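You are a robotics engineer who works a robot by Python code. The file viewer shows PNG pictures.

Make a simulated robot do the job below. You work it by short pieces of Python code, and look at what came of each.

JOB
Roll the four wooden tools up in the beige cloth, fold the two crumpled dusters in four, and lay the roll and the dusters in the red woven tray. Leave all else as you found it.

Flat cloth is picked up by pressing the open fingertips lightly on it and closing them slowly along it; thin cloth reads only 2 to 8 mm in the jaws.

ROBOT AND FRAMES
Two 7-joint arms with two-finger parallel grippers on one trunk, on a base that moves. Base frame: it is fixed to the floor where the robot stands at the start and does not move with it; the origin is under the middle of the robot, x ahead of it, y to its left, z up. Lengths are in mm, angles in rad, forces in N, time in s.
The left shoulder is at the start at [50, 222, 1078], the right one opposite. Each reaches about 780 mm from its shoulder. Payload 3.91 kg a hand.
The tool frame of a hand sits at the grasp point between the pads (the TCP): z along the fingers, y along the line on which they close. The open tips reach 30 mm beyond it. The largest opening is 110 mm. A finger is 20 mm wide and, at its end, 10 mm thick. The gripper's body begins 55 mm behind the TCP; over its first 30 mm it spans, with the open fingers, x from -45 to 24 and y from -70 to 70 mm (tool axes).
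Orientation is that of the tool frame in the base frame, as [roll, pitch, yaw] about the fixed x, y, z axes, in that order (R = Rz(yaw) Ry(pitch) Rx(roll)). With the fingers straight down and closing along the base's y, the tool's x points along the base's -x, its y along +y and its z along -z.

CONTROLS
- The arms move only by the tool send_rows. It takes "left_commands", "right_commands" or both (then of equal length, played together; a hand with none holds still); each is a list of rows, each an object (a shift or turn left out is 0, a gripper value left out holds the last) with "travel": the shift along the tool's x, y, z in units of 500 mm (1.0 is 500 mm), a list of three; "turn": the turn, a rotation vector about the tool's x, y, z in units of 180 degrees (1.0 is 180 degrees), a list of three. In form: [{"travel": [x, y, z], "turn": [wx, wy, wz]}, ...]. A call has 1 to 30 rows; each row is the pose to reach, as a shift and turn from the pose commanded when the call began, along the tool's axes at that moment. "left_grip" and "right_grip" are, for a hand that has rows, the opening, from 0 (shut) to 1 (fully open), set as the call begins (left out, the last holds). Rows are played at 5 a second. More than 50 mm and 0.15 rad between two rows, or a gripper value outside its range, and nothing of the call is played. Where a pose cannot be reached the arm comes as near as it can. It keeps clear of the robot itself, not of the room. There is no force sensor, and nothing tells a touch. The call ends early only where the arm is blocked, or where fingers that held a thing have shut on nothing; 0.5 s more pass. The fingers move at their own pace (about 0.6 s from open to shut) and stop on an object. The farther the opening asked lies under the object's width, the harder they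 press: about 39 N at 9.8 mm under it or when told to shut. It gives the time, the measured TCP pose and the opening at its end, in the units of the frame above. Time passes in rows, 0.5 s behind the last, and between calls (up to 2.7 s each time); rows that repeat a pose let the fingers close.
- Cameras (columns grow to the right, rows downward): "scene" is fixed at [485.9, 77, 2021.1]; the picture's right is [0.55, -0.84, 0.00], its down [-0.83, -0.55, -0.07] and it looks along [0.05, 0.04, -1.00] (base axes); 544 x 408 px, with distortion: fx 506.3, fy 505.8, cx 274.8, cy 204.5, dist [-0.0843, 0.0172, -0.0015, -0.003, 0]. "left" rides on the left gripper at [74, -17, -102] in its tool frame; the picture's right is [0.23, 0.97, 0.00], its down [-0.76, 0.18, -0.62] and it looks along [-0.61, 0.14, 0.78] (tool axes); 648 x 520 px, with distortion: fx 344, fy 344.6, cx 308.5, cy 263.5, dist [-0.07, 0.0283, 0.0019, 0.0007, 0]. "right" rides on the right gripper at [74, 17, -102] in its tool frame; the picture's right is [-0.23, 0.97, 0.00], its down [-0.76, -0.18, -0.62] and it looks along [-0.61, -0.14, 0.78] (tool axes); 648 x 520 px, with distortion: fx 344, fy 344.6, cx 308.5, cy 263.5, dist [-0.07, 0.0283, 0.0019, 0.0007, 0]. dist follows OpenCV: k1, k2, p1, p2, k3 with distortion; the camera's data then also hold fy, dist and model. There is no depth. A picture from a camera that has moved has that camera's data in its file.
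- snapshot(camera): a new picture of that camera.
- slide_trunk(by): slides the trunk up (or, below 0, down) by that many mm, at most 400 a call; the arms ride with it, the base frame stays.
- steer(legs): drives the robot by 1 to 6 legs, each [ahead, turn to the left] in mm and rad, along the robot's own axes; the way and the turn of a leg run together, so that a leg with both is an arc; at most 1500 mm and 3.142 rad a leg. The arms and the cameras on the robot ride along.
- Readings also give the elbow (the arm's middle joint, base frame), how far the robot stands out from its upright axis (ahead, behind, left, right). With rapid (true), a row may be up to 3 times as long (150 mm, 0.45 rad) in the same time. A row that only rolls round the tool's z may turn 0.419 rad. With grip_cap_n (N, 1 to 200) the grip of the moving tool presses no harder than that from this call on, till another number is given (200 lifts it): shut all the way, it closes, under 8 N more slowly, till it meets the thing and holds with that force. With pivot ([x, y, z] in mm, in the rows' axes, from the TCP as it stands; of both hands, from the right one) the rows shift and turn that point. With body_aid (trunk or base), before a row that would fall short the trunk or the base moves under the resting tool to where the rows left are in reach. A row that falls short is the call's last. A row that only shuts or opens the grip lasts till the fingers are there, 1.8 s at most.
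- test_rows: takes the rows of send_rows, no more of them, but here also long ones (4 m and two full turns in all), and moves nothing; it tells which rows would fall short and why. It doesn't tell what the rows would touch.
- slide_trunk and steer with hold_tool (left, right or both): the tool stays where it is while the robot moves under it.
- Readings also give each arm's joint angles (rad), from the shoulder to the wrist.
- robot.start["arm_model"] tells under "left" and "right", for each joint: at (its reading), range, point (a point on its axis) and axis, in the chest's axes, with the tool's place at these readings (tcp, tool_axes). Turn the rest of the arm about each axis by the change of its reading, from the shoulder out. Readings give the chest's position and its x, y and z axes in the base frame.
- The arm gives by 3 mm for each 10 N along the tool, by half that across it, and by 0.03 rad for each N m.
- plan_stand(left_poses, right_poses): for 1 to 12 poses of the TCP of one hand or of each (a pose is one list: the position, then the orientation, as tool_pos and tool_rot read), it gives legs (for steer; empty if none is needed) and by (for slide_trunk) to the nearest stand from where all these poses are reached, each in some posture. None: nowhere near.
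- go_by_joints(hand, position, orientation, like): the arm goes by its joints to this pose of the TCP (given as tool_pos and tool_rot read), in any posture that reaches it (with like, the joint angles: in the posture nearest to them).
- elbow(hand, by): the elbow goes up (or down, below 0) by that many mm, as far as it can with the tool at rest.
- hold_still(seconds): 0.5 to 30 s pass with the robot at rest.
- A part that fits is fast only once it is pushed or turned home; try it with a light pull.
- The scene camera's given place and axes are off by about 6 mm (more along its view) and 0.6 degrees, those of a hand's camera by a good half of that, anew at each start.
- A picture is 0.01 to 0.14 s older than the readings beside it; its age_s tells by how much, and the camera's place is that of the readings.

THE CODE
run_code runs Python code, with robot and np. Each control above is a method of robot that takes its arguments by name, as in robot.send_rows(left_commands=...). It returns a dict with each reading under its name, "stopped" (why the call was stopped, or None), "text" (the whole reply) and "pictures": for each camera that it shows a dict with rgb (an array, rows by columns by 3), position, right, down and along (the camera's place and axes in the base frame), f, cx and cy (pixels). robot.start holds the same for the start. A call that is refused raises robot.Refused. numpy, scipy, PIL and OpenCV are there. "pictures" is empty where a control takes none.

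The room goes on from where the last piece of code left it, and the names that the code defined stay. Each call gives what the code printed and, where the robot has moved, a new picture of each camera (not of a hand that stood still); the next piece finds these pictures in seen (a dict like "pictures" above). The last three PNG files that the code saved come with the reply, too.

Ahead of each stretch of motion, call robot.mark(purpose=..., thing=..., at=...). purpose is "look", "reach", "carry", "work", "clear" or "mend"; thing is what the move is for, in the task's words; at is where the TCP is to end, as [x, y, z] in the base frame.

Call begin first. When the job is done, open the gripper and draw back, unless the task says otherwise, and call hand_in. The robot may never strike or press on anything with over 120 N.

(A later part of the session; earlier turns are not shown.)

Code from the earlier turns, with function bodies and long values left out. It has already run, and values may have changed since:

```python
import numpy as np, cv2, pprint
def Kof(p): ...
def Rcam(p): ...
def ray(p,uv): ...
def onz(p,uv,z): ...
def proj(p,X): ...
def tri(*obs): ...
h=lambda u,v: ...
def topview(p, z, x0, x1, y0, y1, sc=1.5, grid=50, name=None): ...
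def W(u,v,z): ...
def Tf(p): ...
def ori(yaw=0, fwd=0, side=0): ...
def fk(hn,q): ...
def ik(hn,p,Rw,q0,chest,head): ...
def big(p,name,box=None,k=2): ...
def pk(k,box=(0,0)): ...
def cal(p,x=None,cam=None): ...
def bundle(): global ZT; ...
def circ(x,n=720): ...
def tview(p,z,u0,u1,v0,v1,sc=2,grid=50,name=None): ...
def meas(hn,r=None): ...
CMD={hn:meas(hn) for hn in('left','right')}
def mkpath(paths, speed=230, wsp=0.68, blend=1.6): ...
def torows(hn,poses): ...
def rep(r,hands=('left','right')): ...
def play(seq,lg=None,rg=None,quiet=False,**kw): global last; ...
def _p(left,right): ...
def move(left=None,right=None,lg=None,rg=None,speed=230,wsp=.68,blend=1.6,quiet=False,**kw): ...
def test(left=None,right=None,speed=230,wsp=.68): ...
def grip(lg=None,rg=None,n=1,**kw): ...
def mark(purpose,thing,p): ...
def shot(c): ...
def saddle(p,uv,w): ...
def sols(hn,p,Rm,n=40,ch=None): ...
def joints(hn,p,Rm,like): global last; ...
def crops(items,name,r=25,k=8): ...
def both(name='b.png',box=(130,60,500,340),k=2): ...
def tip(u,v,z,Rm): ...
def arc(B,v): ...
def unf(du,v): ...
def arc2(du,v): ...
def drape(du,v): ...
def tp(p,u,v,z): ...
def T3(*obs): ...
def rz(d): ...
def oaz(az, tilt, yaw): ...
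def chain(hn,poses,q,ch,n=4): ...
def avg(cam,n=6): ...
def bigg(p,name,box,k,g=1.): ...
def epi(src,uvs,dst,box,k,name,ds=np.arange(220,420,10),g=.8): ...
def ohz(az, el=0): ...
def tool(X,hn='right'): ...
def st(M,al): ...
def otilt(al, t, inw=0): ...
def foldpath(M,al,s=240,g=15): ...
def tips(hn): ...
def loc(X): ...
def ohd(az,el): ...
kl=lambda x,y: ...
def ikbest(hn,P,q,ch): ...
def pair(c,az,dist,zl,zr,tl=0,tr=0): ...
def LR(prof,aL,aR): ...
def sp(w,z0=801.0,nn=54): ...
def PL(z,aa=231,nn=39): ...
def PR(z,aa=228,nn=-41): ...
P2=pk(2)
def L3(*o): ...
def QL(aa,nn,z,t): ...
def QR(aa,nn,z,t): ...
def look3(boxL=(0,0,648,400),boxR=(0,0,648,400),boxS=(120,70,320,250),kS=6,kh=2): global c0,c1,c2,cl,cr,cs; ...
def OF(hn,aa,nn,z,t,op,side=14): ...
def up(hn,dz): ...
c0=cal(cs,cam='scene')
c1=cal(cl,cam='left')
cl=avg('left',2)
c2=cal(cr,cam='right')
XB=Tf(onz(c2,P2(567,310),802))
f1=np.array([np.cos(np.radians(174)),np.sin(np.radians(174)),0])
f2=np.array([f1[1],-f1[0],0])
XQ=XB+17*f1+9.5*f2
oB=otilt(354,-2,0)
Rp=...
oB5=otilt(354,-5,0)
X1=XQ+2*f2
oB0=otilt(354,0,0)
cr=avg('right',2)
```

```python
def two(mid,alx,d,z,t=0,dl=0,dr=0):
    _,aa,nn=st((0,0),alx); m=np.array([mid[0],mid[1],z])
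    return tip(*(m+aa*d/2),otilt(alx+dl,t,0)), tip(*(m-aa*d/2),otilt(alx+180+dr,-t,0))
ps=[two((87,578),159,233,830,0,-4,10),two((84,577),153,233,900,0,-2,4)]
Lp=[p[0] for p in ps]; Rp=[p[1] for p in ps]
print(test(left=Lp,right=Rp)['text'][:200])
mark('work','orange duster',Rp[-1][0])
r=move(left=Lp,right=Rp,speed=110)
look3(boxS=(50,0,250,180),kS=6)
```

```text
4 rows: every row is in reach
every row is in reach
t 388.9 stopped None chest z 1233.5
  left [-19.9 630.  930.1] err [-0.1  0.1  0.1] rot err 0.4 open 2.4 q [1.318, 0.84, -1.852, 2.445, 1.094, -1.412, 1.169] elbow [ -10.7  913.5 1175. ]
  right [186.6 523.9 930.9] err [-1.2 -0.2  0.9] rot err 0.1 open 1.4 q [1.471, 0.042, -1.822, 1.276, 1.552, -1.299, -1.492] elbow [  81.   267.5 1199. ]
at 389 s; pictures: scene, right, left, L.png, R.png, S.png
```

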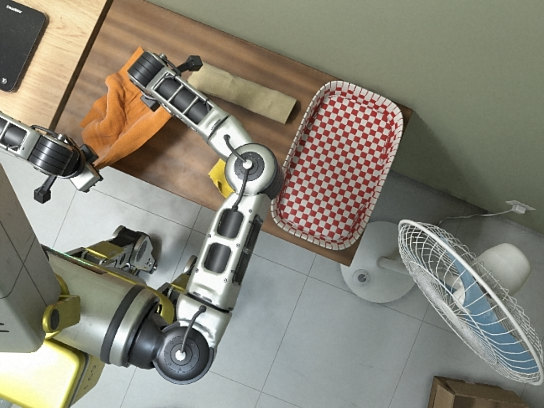

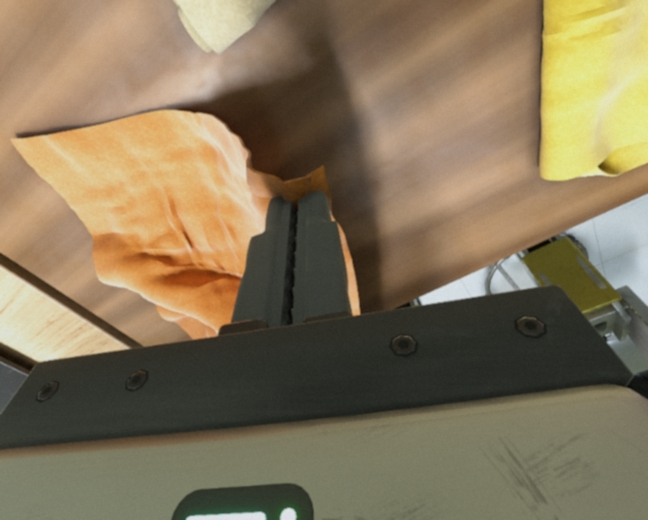

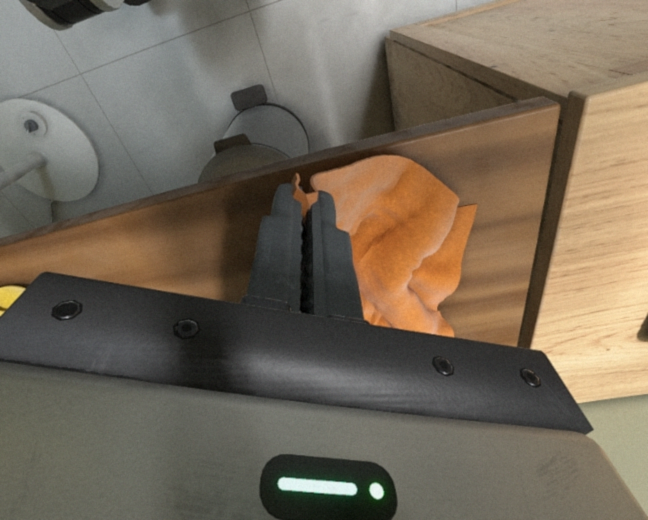

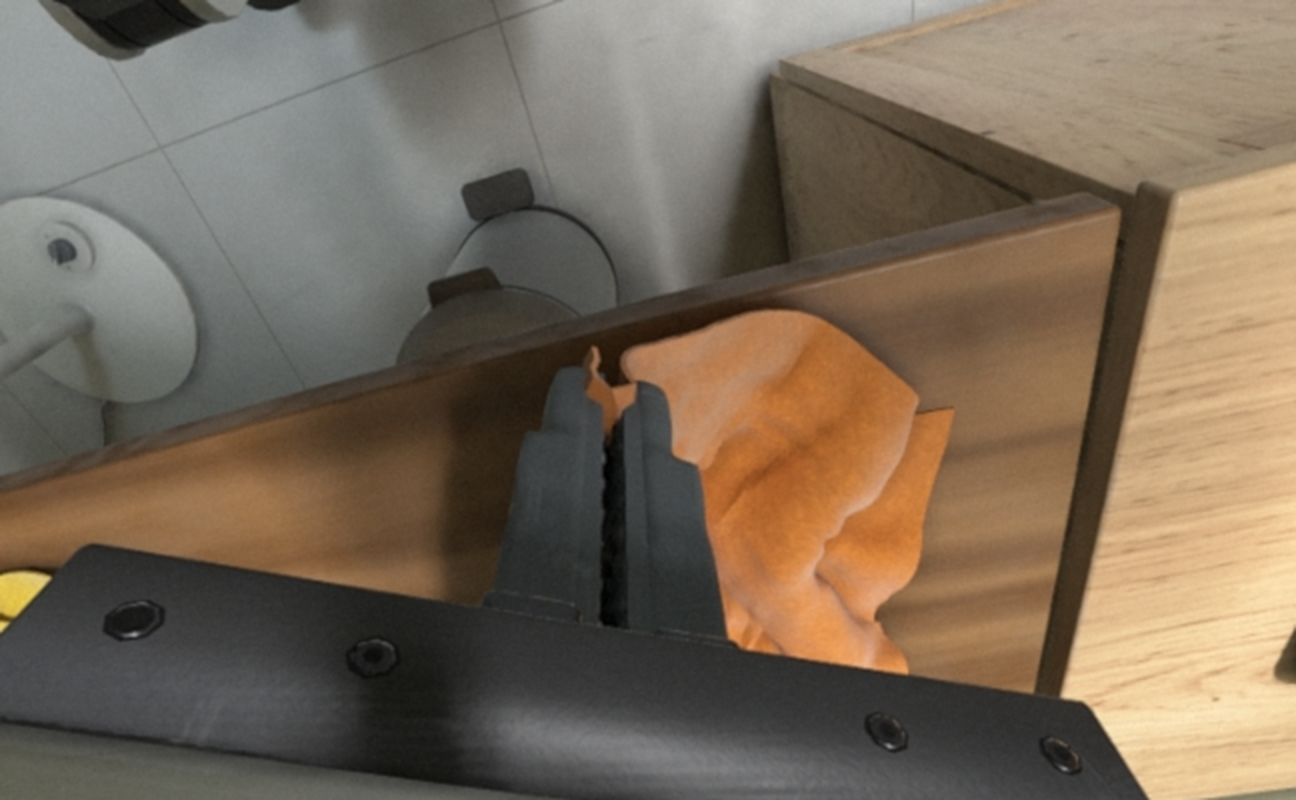

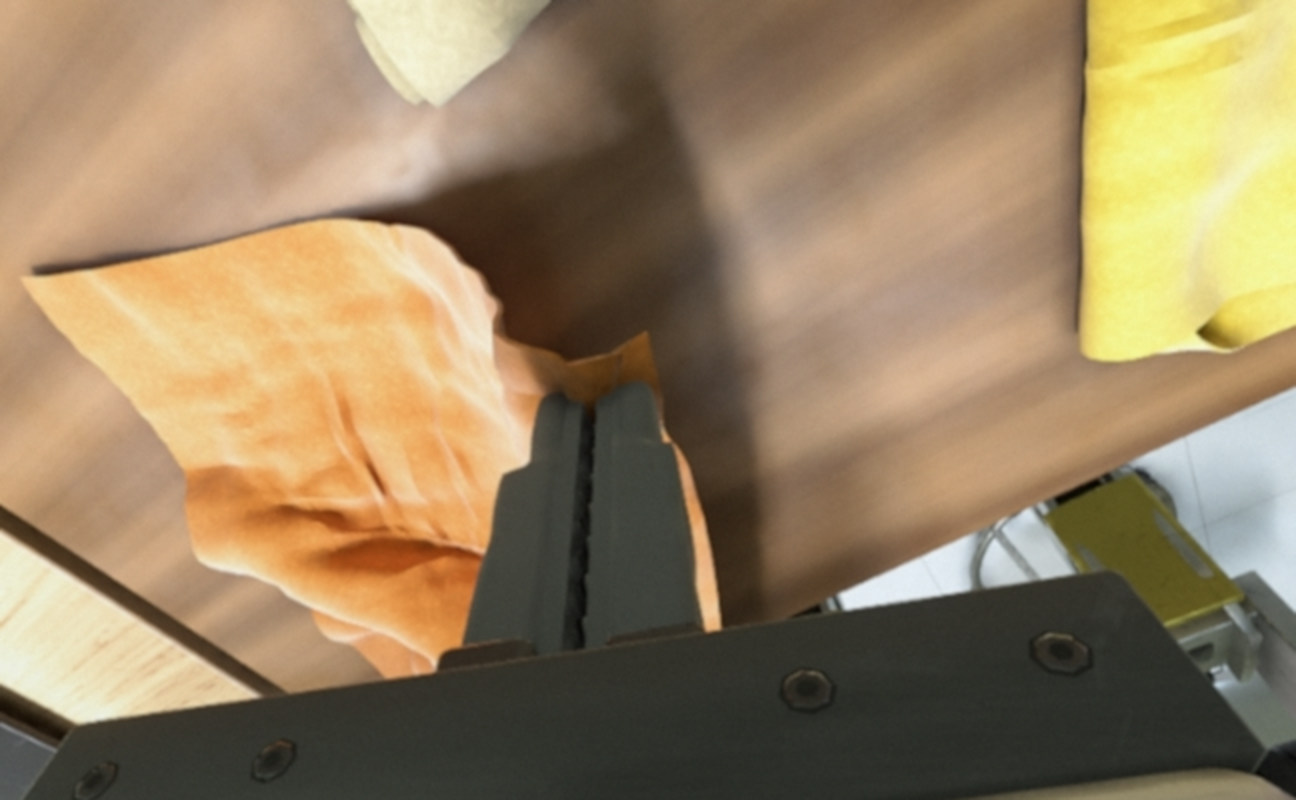

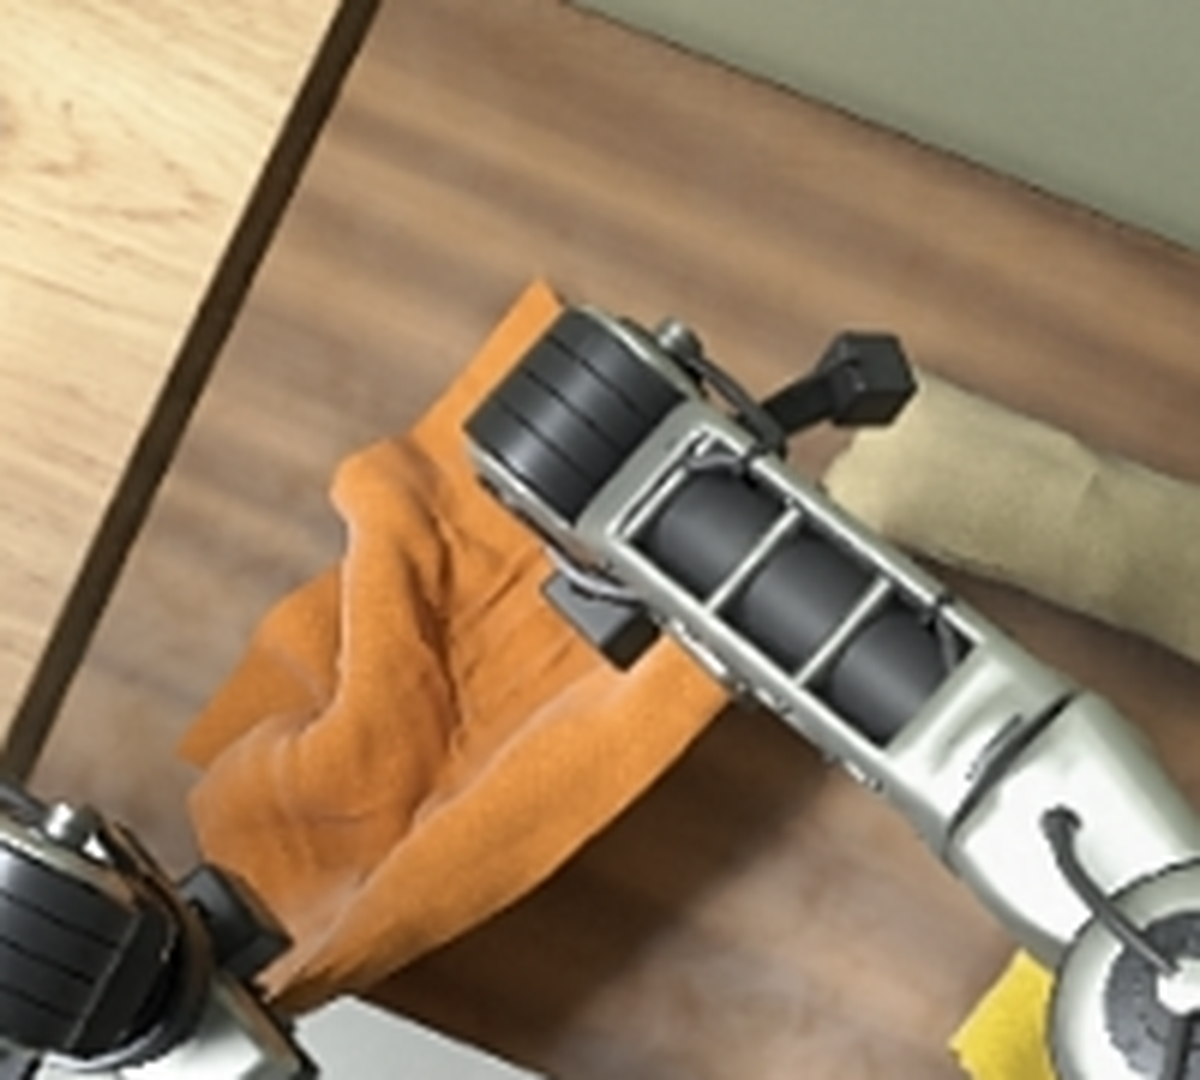

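```python
al=100; M,a,n=st((125,580),al)
print(M,a,n)
h0=(M+85*n)[:2]
ps=[two((78,577),138,234,980),two((60,572),118,236,1050),two(h0,100,237,1100)]
Lp=[p[0] for p in ps]; Rp=[p[1] for p in ps]
r=test(left=Lp,right=Rp); print(r['text'][:300]); assert 'every row is in reach' in r['text']
mark('work','orange duster',Rp[-1][0])
r=move(left=Lp,right=Rp,speed=150)
look3(boxS=(30,20,230,200),kS=6)
```

```text
[125. 580.   0.] [-0.2  1.   0. ] [-1.  -0.2  0. ]
9 rows: left hand would fall short: row 3, 4 (row 3: joint 4 at its end (1 is at the shoulder); short by 12.0 mm and 0.035 rad; another posture of the arm reaches the last pose; with body_aid the robot looks for a place from which the rows are in reach)
left hand would fall short: row 3, 4 (row 3: joint 4 at its end (1 is at the shoulder); short by 12.0 mm and 0.035 rad; another posture of the arm reaches the last pose; with body_aid the robot looks for a place from which the rows are in reach)
Traceback (most recent call last):
  File "code183", line 7, in <module>
    r=test(left=Lp,right=Rp); print(r['text'][:300]); assert 'every row is in reach' in r['text']
                                                             ^^^^^^^^^^^^^^^^^^^^^^^^^^^^^^^^^^^^
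AssertionError
at 389 s; pictures: scene
```

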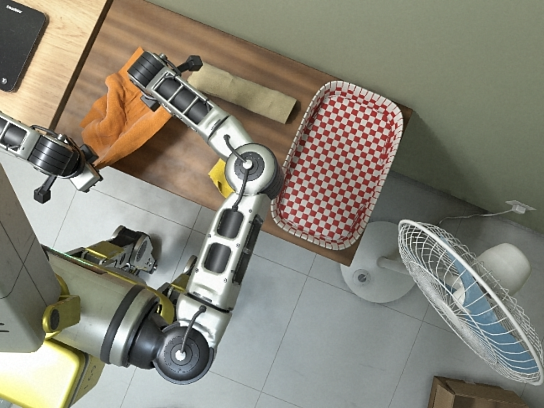

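```python
h0=(M+72*n)[:2]
ps=[two((103,577),138,234,975),two((84,572),117,236,1045),two(h0,100,237,1100)]
Lp=[p[0] for p in ps]; Rp=[p[1] for p in ps]
r=test(left=Lp,right=Rp); print(r['text'][:300]); assert 'every row is in reach' in r['text']
mark('work','orange duster',Rp[-1][0])
r=move(left=Lp,right=Rp,speed=150)
look3(boxS=(30,20,230,200),kS=6)
```

```text
9 rows: every row is in reach
every row is in reach
t 391.7 stopped None chest z 1233.1
  left [  33.4  684.  1130.5] err [-0.1 -0.2  0.5] rot err 0.2 open 2.5 q [1.813, 1.059, -1.466, 2.342, 1.881, -1.707, -0.086] elbow [ -57.9  954.1 1274. ]
  right [  73.6  450.5 1129.6] err [-1.1 -0.3 -0.4] rot err 0.3 open 1.4 q [1.908, 0.401, -1.618, 1.974, 1.887, -1.527, -0.183] elbow [  50.6  162.4 1325. ]
at 392 s; pictures: scene, right, left, L.png, R.png, S.png
```

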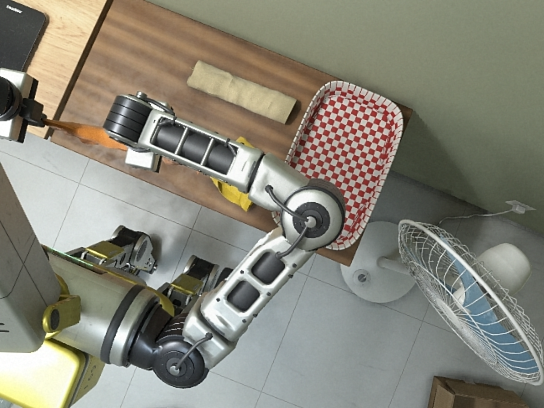

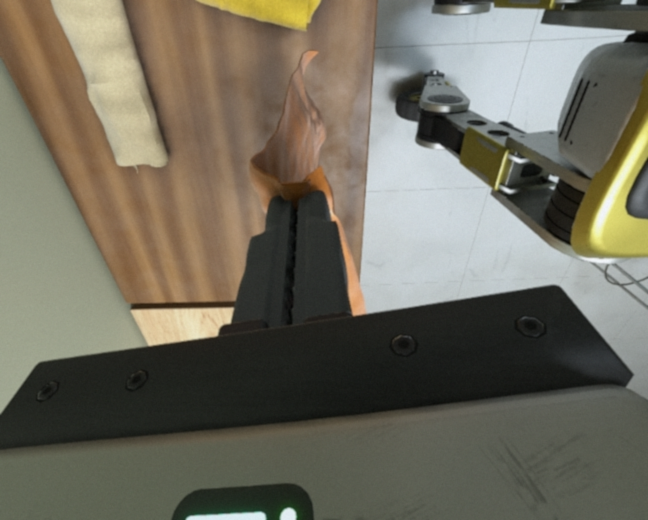

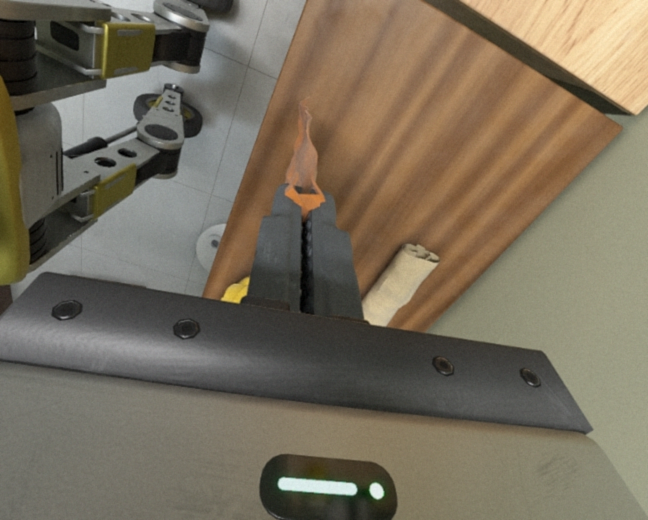

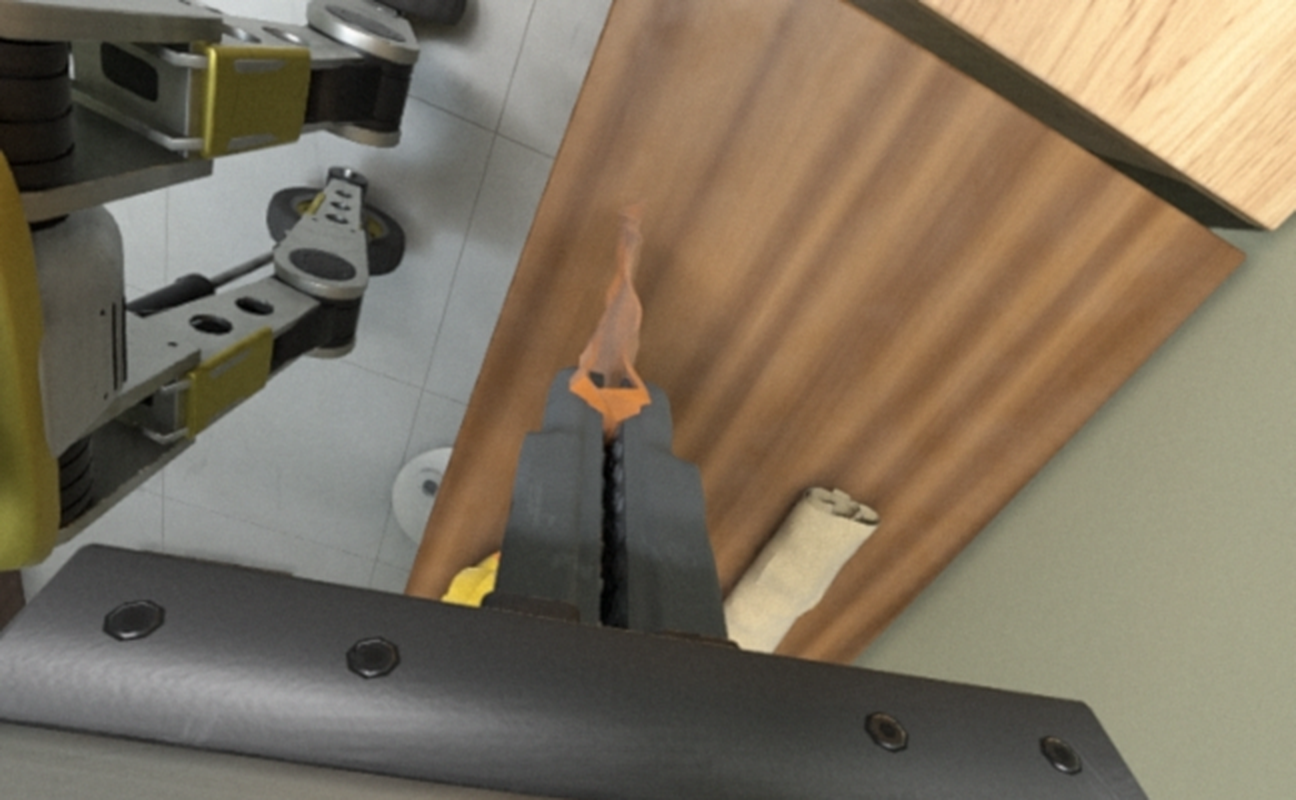

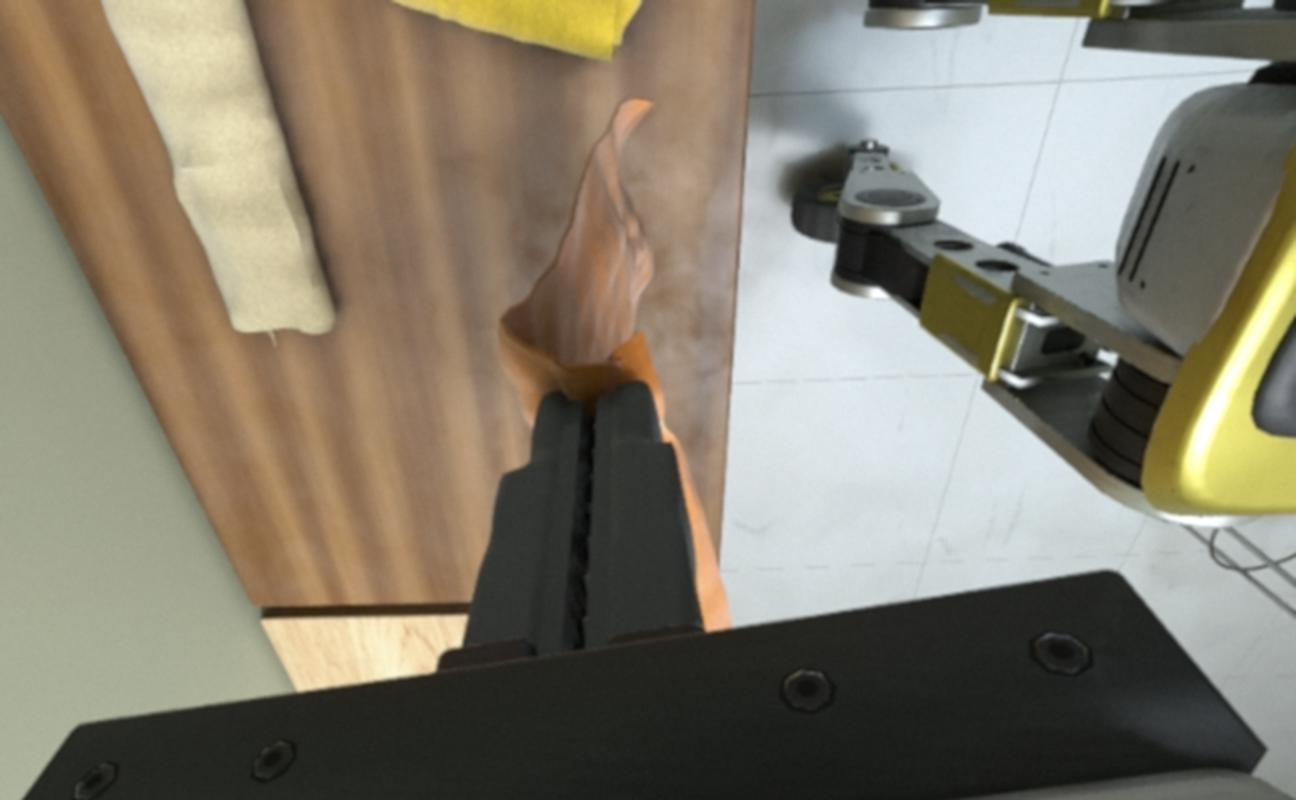

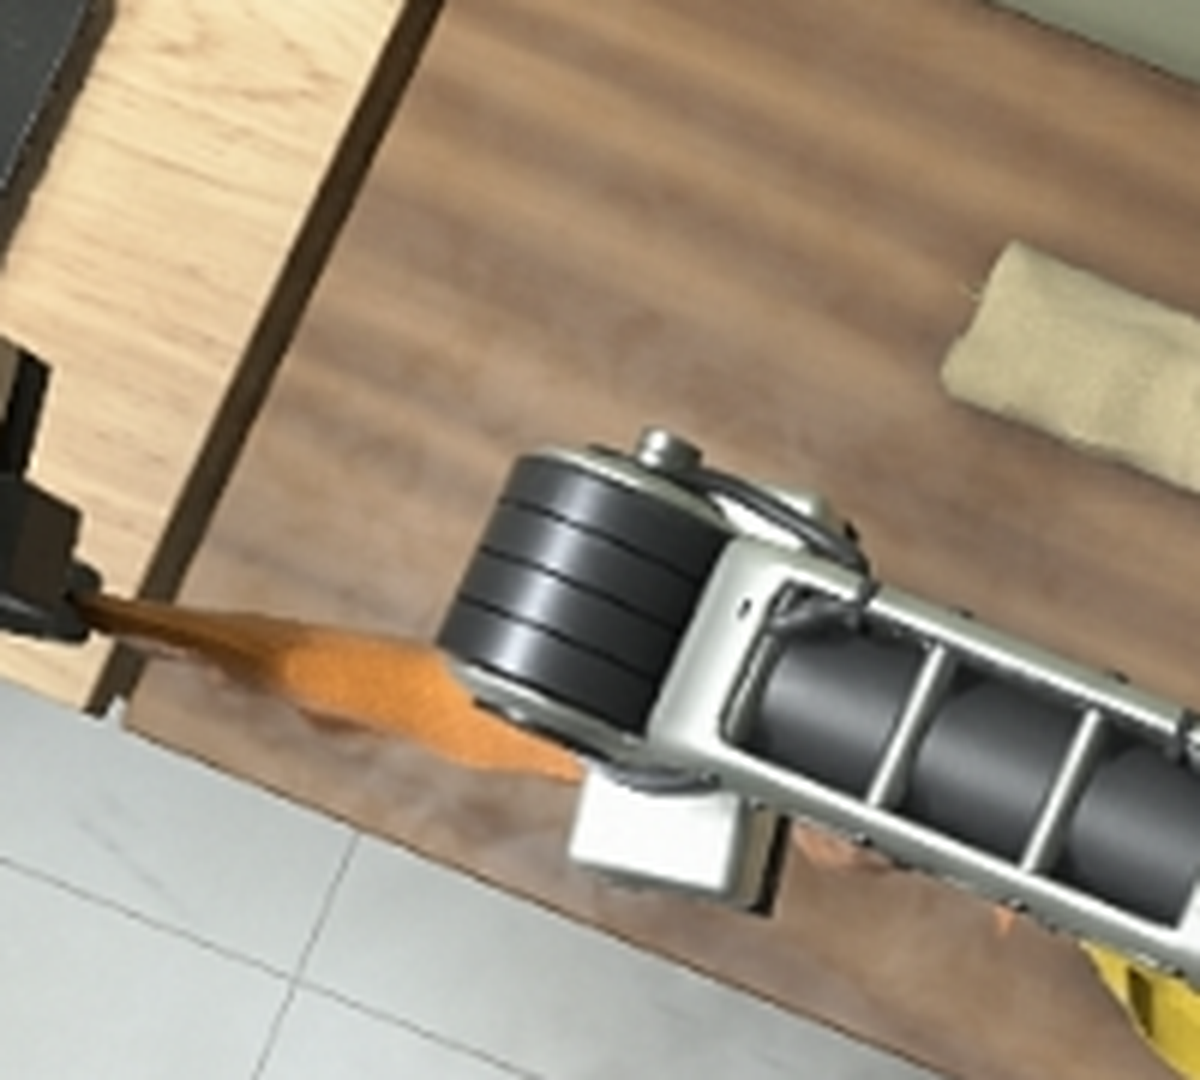

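```python
PS=pk(6,(30,20))
print(L3((c2,P2(655,103)),(c0,PS(1003,937))))
print(L3((c1,P2(626,207)),(c0,PS(298,718))))
print(loc(tips('left')),loc(tips('right')))
bigg(cl,'L.png',(270,80,360,230),8,1.0); bigg(cr,'R.png',(230,30,360,220),6,1.0)
```

```text
(array([-151.4,   99.2,  874.8]), [2.3, 2.3])
(array([118.2,  71.3, 907.4]), [4.4, 4.4])
[ 118.5   72.  1100. ] [-118.5   72.  1100. ]
at 392 s; pictures: L.png, R.png
```

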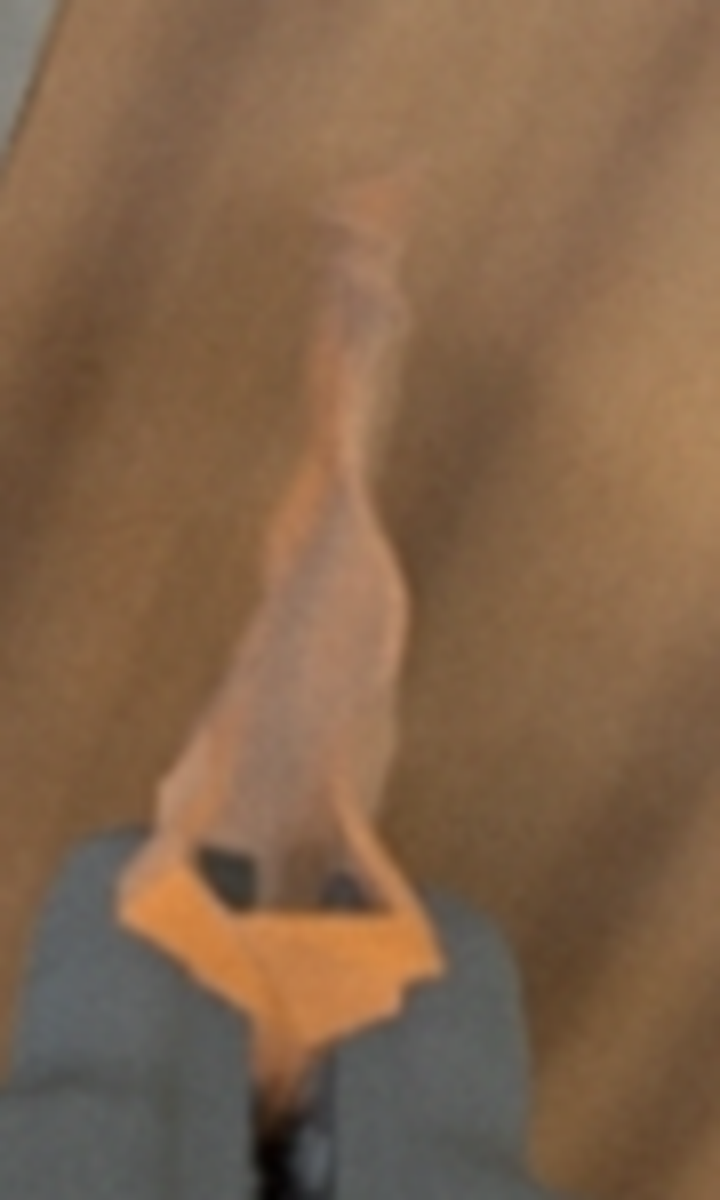

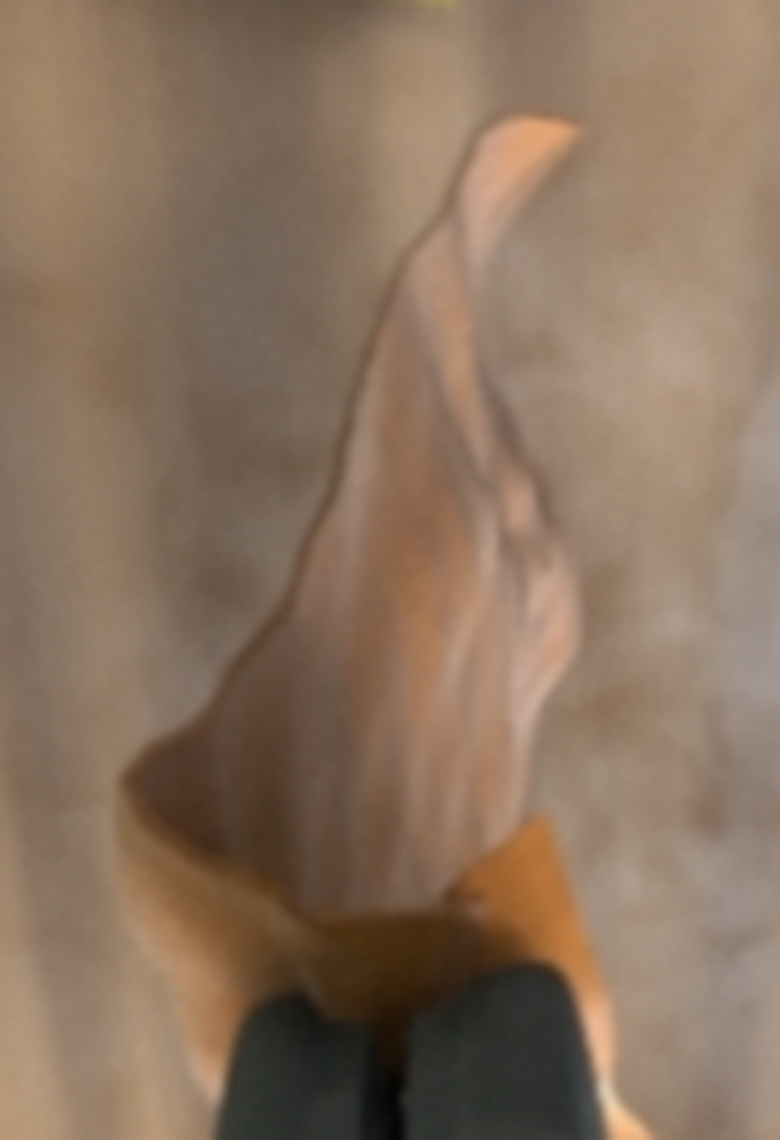

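```python
def pr(nn,z,t=0,da=0,d=237,dal=0): return two((M+nn*n+da*a)[:2],al+dal,d,z,t)
ps=[pr(66,1062),pr(10,1008),pr(-82,932)]
Lp=[p[0] for p in ps]; Rp=[p[1] for p in ps]
r=test(left=Lp,right=Rp); print(r['text'][:300]); assert 'every row is in reach' in r['text']
mark('work','orange duster',Rp[-1][0])
r=move(left=Lp,right=Rp,speed=130)
look3(boxS=(30,20,230,200),kS=6)
```

```text
7 rows: every row is in reach
every row is in reach
t 396.8 stopped None chest z 1231.7
  left [185.3 710.9 962.1] err [ 0.1 -0.   0.1] rot err 0.2 open 2.5 q [1.475, 0.862, -1.703, 1.737, 1.475, -1.377, -0.51] elbow [  -7.8  918.  1209. ]
  right [225.2 477.  962.2] err [-1.1 -0.5  0.2] rot err 0.1 open 1.4 q [1.557, 0.145, -1.829, 1.258, 1.639, -1.316, -0.639] elbow [  82.   235.8 1223. ]
at 397 s; pictures: scene, right, left, L.png, R.png, S.png
```

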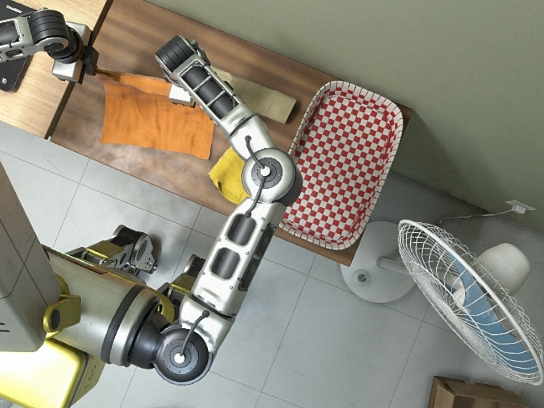

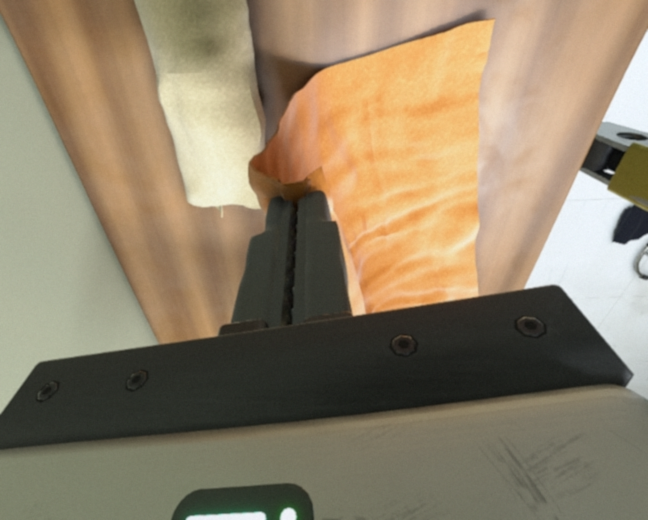

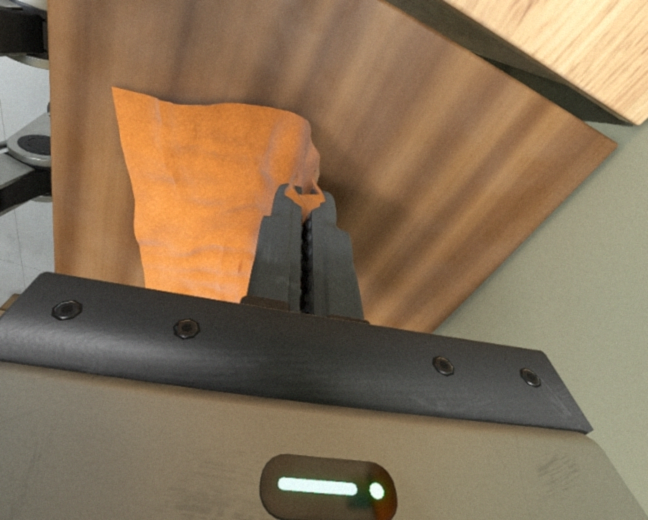

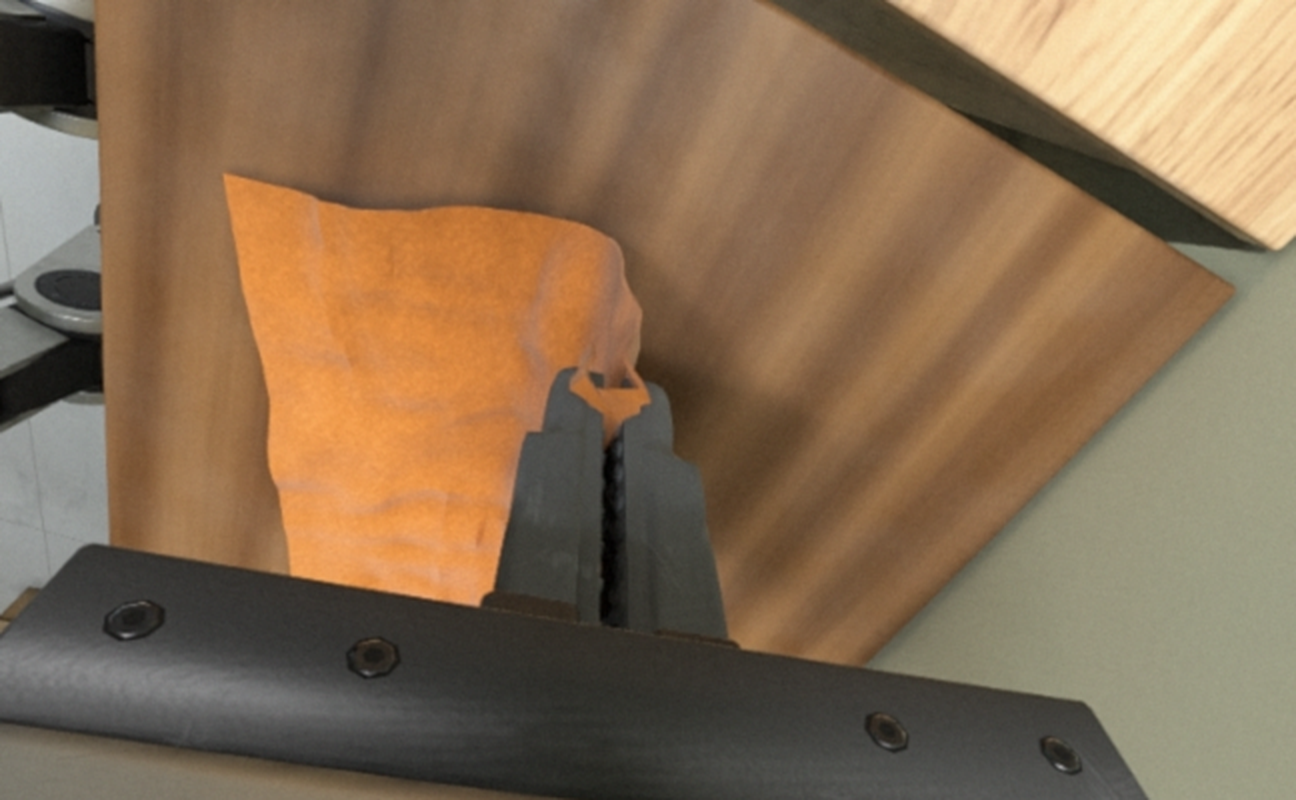

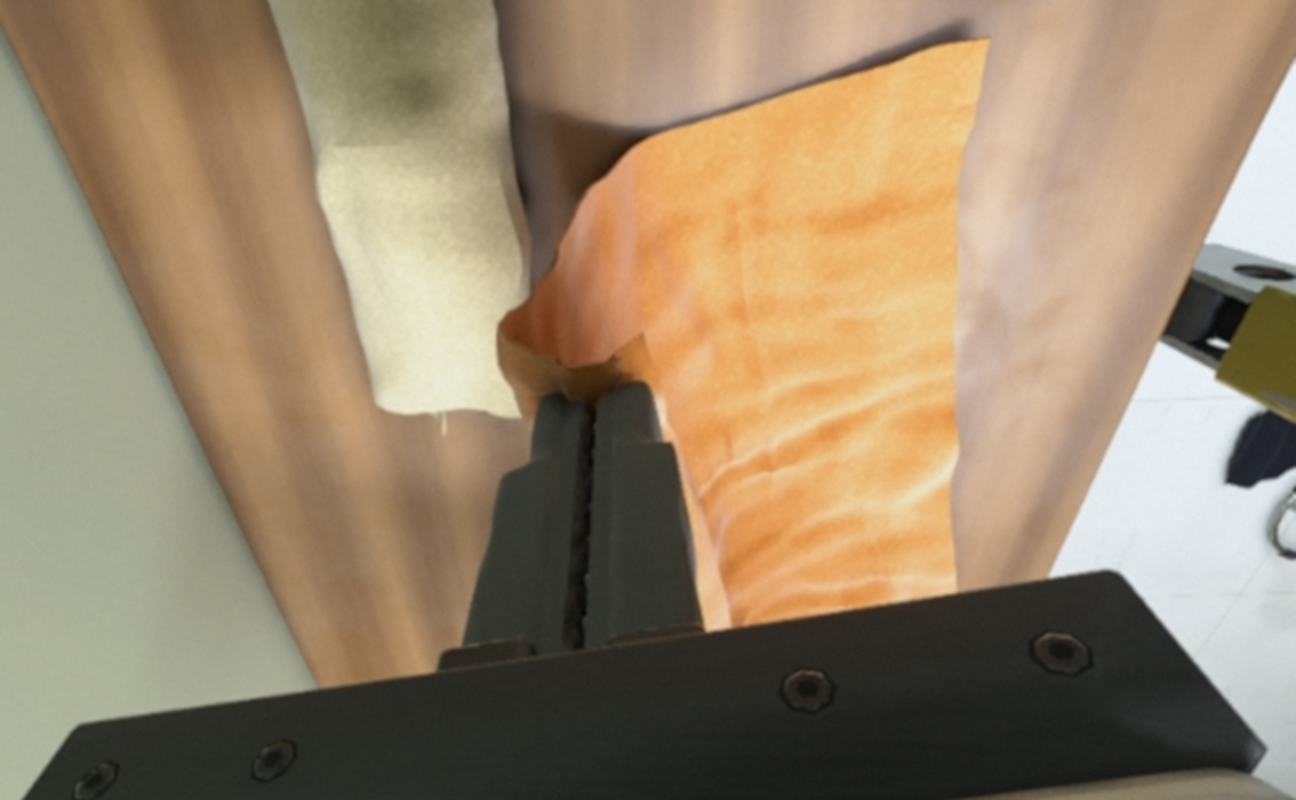

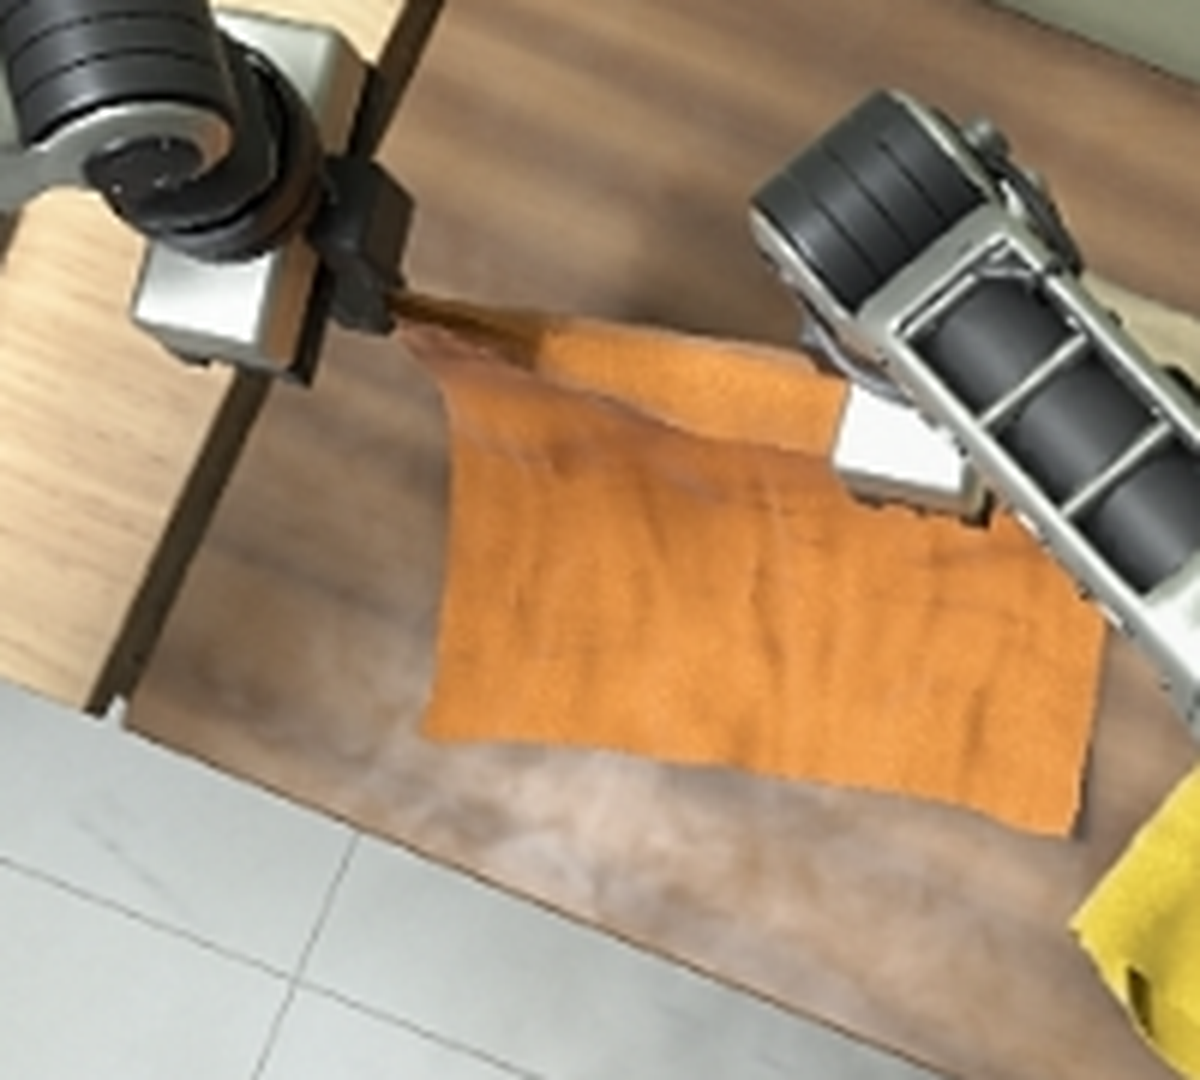

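```python
print('D',L3((c1,P2(223,173)),(c0,PS(422,738))), loc(Tf(onz(c1,P2(223,173),803))))
print('C',L3((c2,P2(990,38)),(c0,PS(1073,837))), loc(Tf(onz(c2,P2(990,38),806))))
for q in [(560,742),(750,772),(950,805),(437,650),(450,500),(1100,640)]: print(loc(Tf(onz(c0,PS(*q),802))))
for q in [(380,210),(480,207),(580,222)]: print('L side',loc(Tf(onz(c1,P2(*q),803))))
for q in [(850,75),(750,103),(660,132)]: print('R side',loc(Tf(onz(c2,P2(*q),803))))
```

```text
D (array([111.9,  61.7, 797.2]), [0.3, 0.3]) [113.5  58.7 803. ]
C (array([-159.2,   47.8,  812.2]), [1.9, 1.9]) [-156.5   50.6  806. ]
[ 54.1  52.3 802. ]
[-25.   48.1 802. ]
[-107.8   44.2  802. ]
[112.8  25.7 802. ]
[122.4 -36.2 802. ]
[-152.5  -34.7  802. ]
L side [112.4   3.3 803. ]
L side [121.1 -32.1 803. ]
L side [123.9 -68.3 803. ]
R side [-155.     8.5  803. ]
R side [-153.8  -23.9  803. ]
R side [-151.7  -54.3  803. ]
at 397 s; pictures: none, as the robot has not moved
```

```python
ps=[pr(-38,906,4,-9,237,1),pr(0,864,8,-17,237,2),pr(23,828,11,-21,237,2),pr(28,809,12,-21,237,2)]
Lp=[p[0] for p in ps]; Rp=[p[1] for p in ps]
r=test(left=Lp,right=Rp); print(r['text'][:300]); assert 'every row is in reach' in r['text']
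mark('work','orange duster',Rp[-1][0])
r=move(left=Lp,right=Rp,speed=110)
look3(boxS=(30,20,230,200),kS=6)
```

```text
6 rows: every row is in reach
every row is in reach
t 399.1 stopped None chest z 1233.4
  left [ 70.6 668.4 840.2] err [ 0.3 -0.7  1.9] rot err 0.2 open 2.5 q [1.152, 0.859, -1.897, 2.101, 0.744, -1.211, 0.129] elbow [ -27.2  917.6 1143. ]
  right [118.5 436.8 838.7] err [-1.1 -0.5  0.4] rot err 0.1 open 1.4 q [1.384, 0.33, -2.086, 1.782, 1.0, -1.035, -0.075] elbow [  65.2  179.9 1170. ]
at 399 s; pictures: scene, right, left, L.png, R.png, S.png
```

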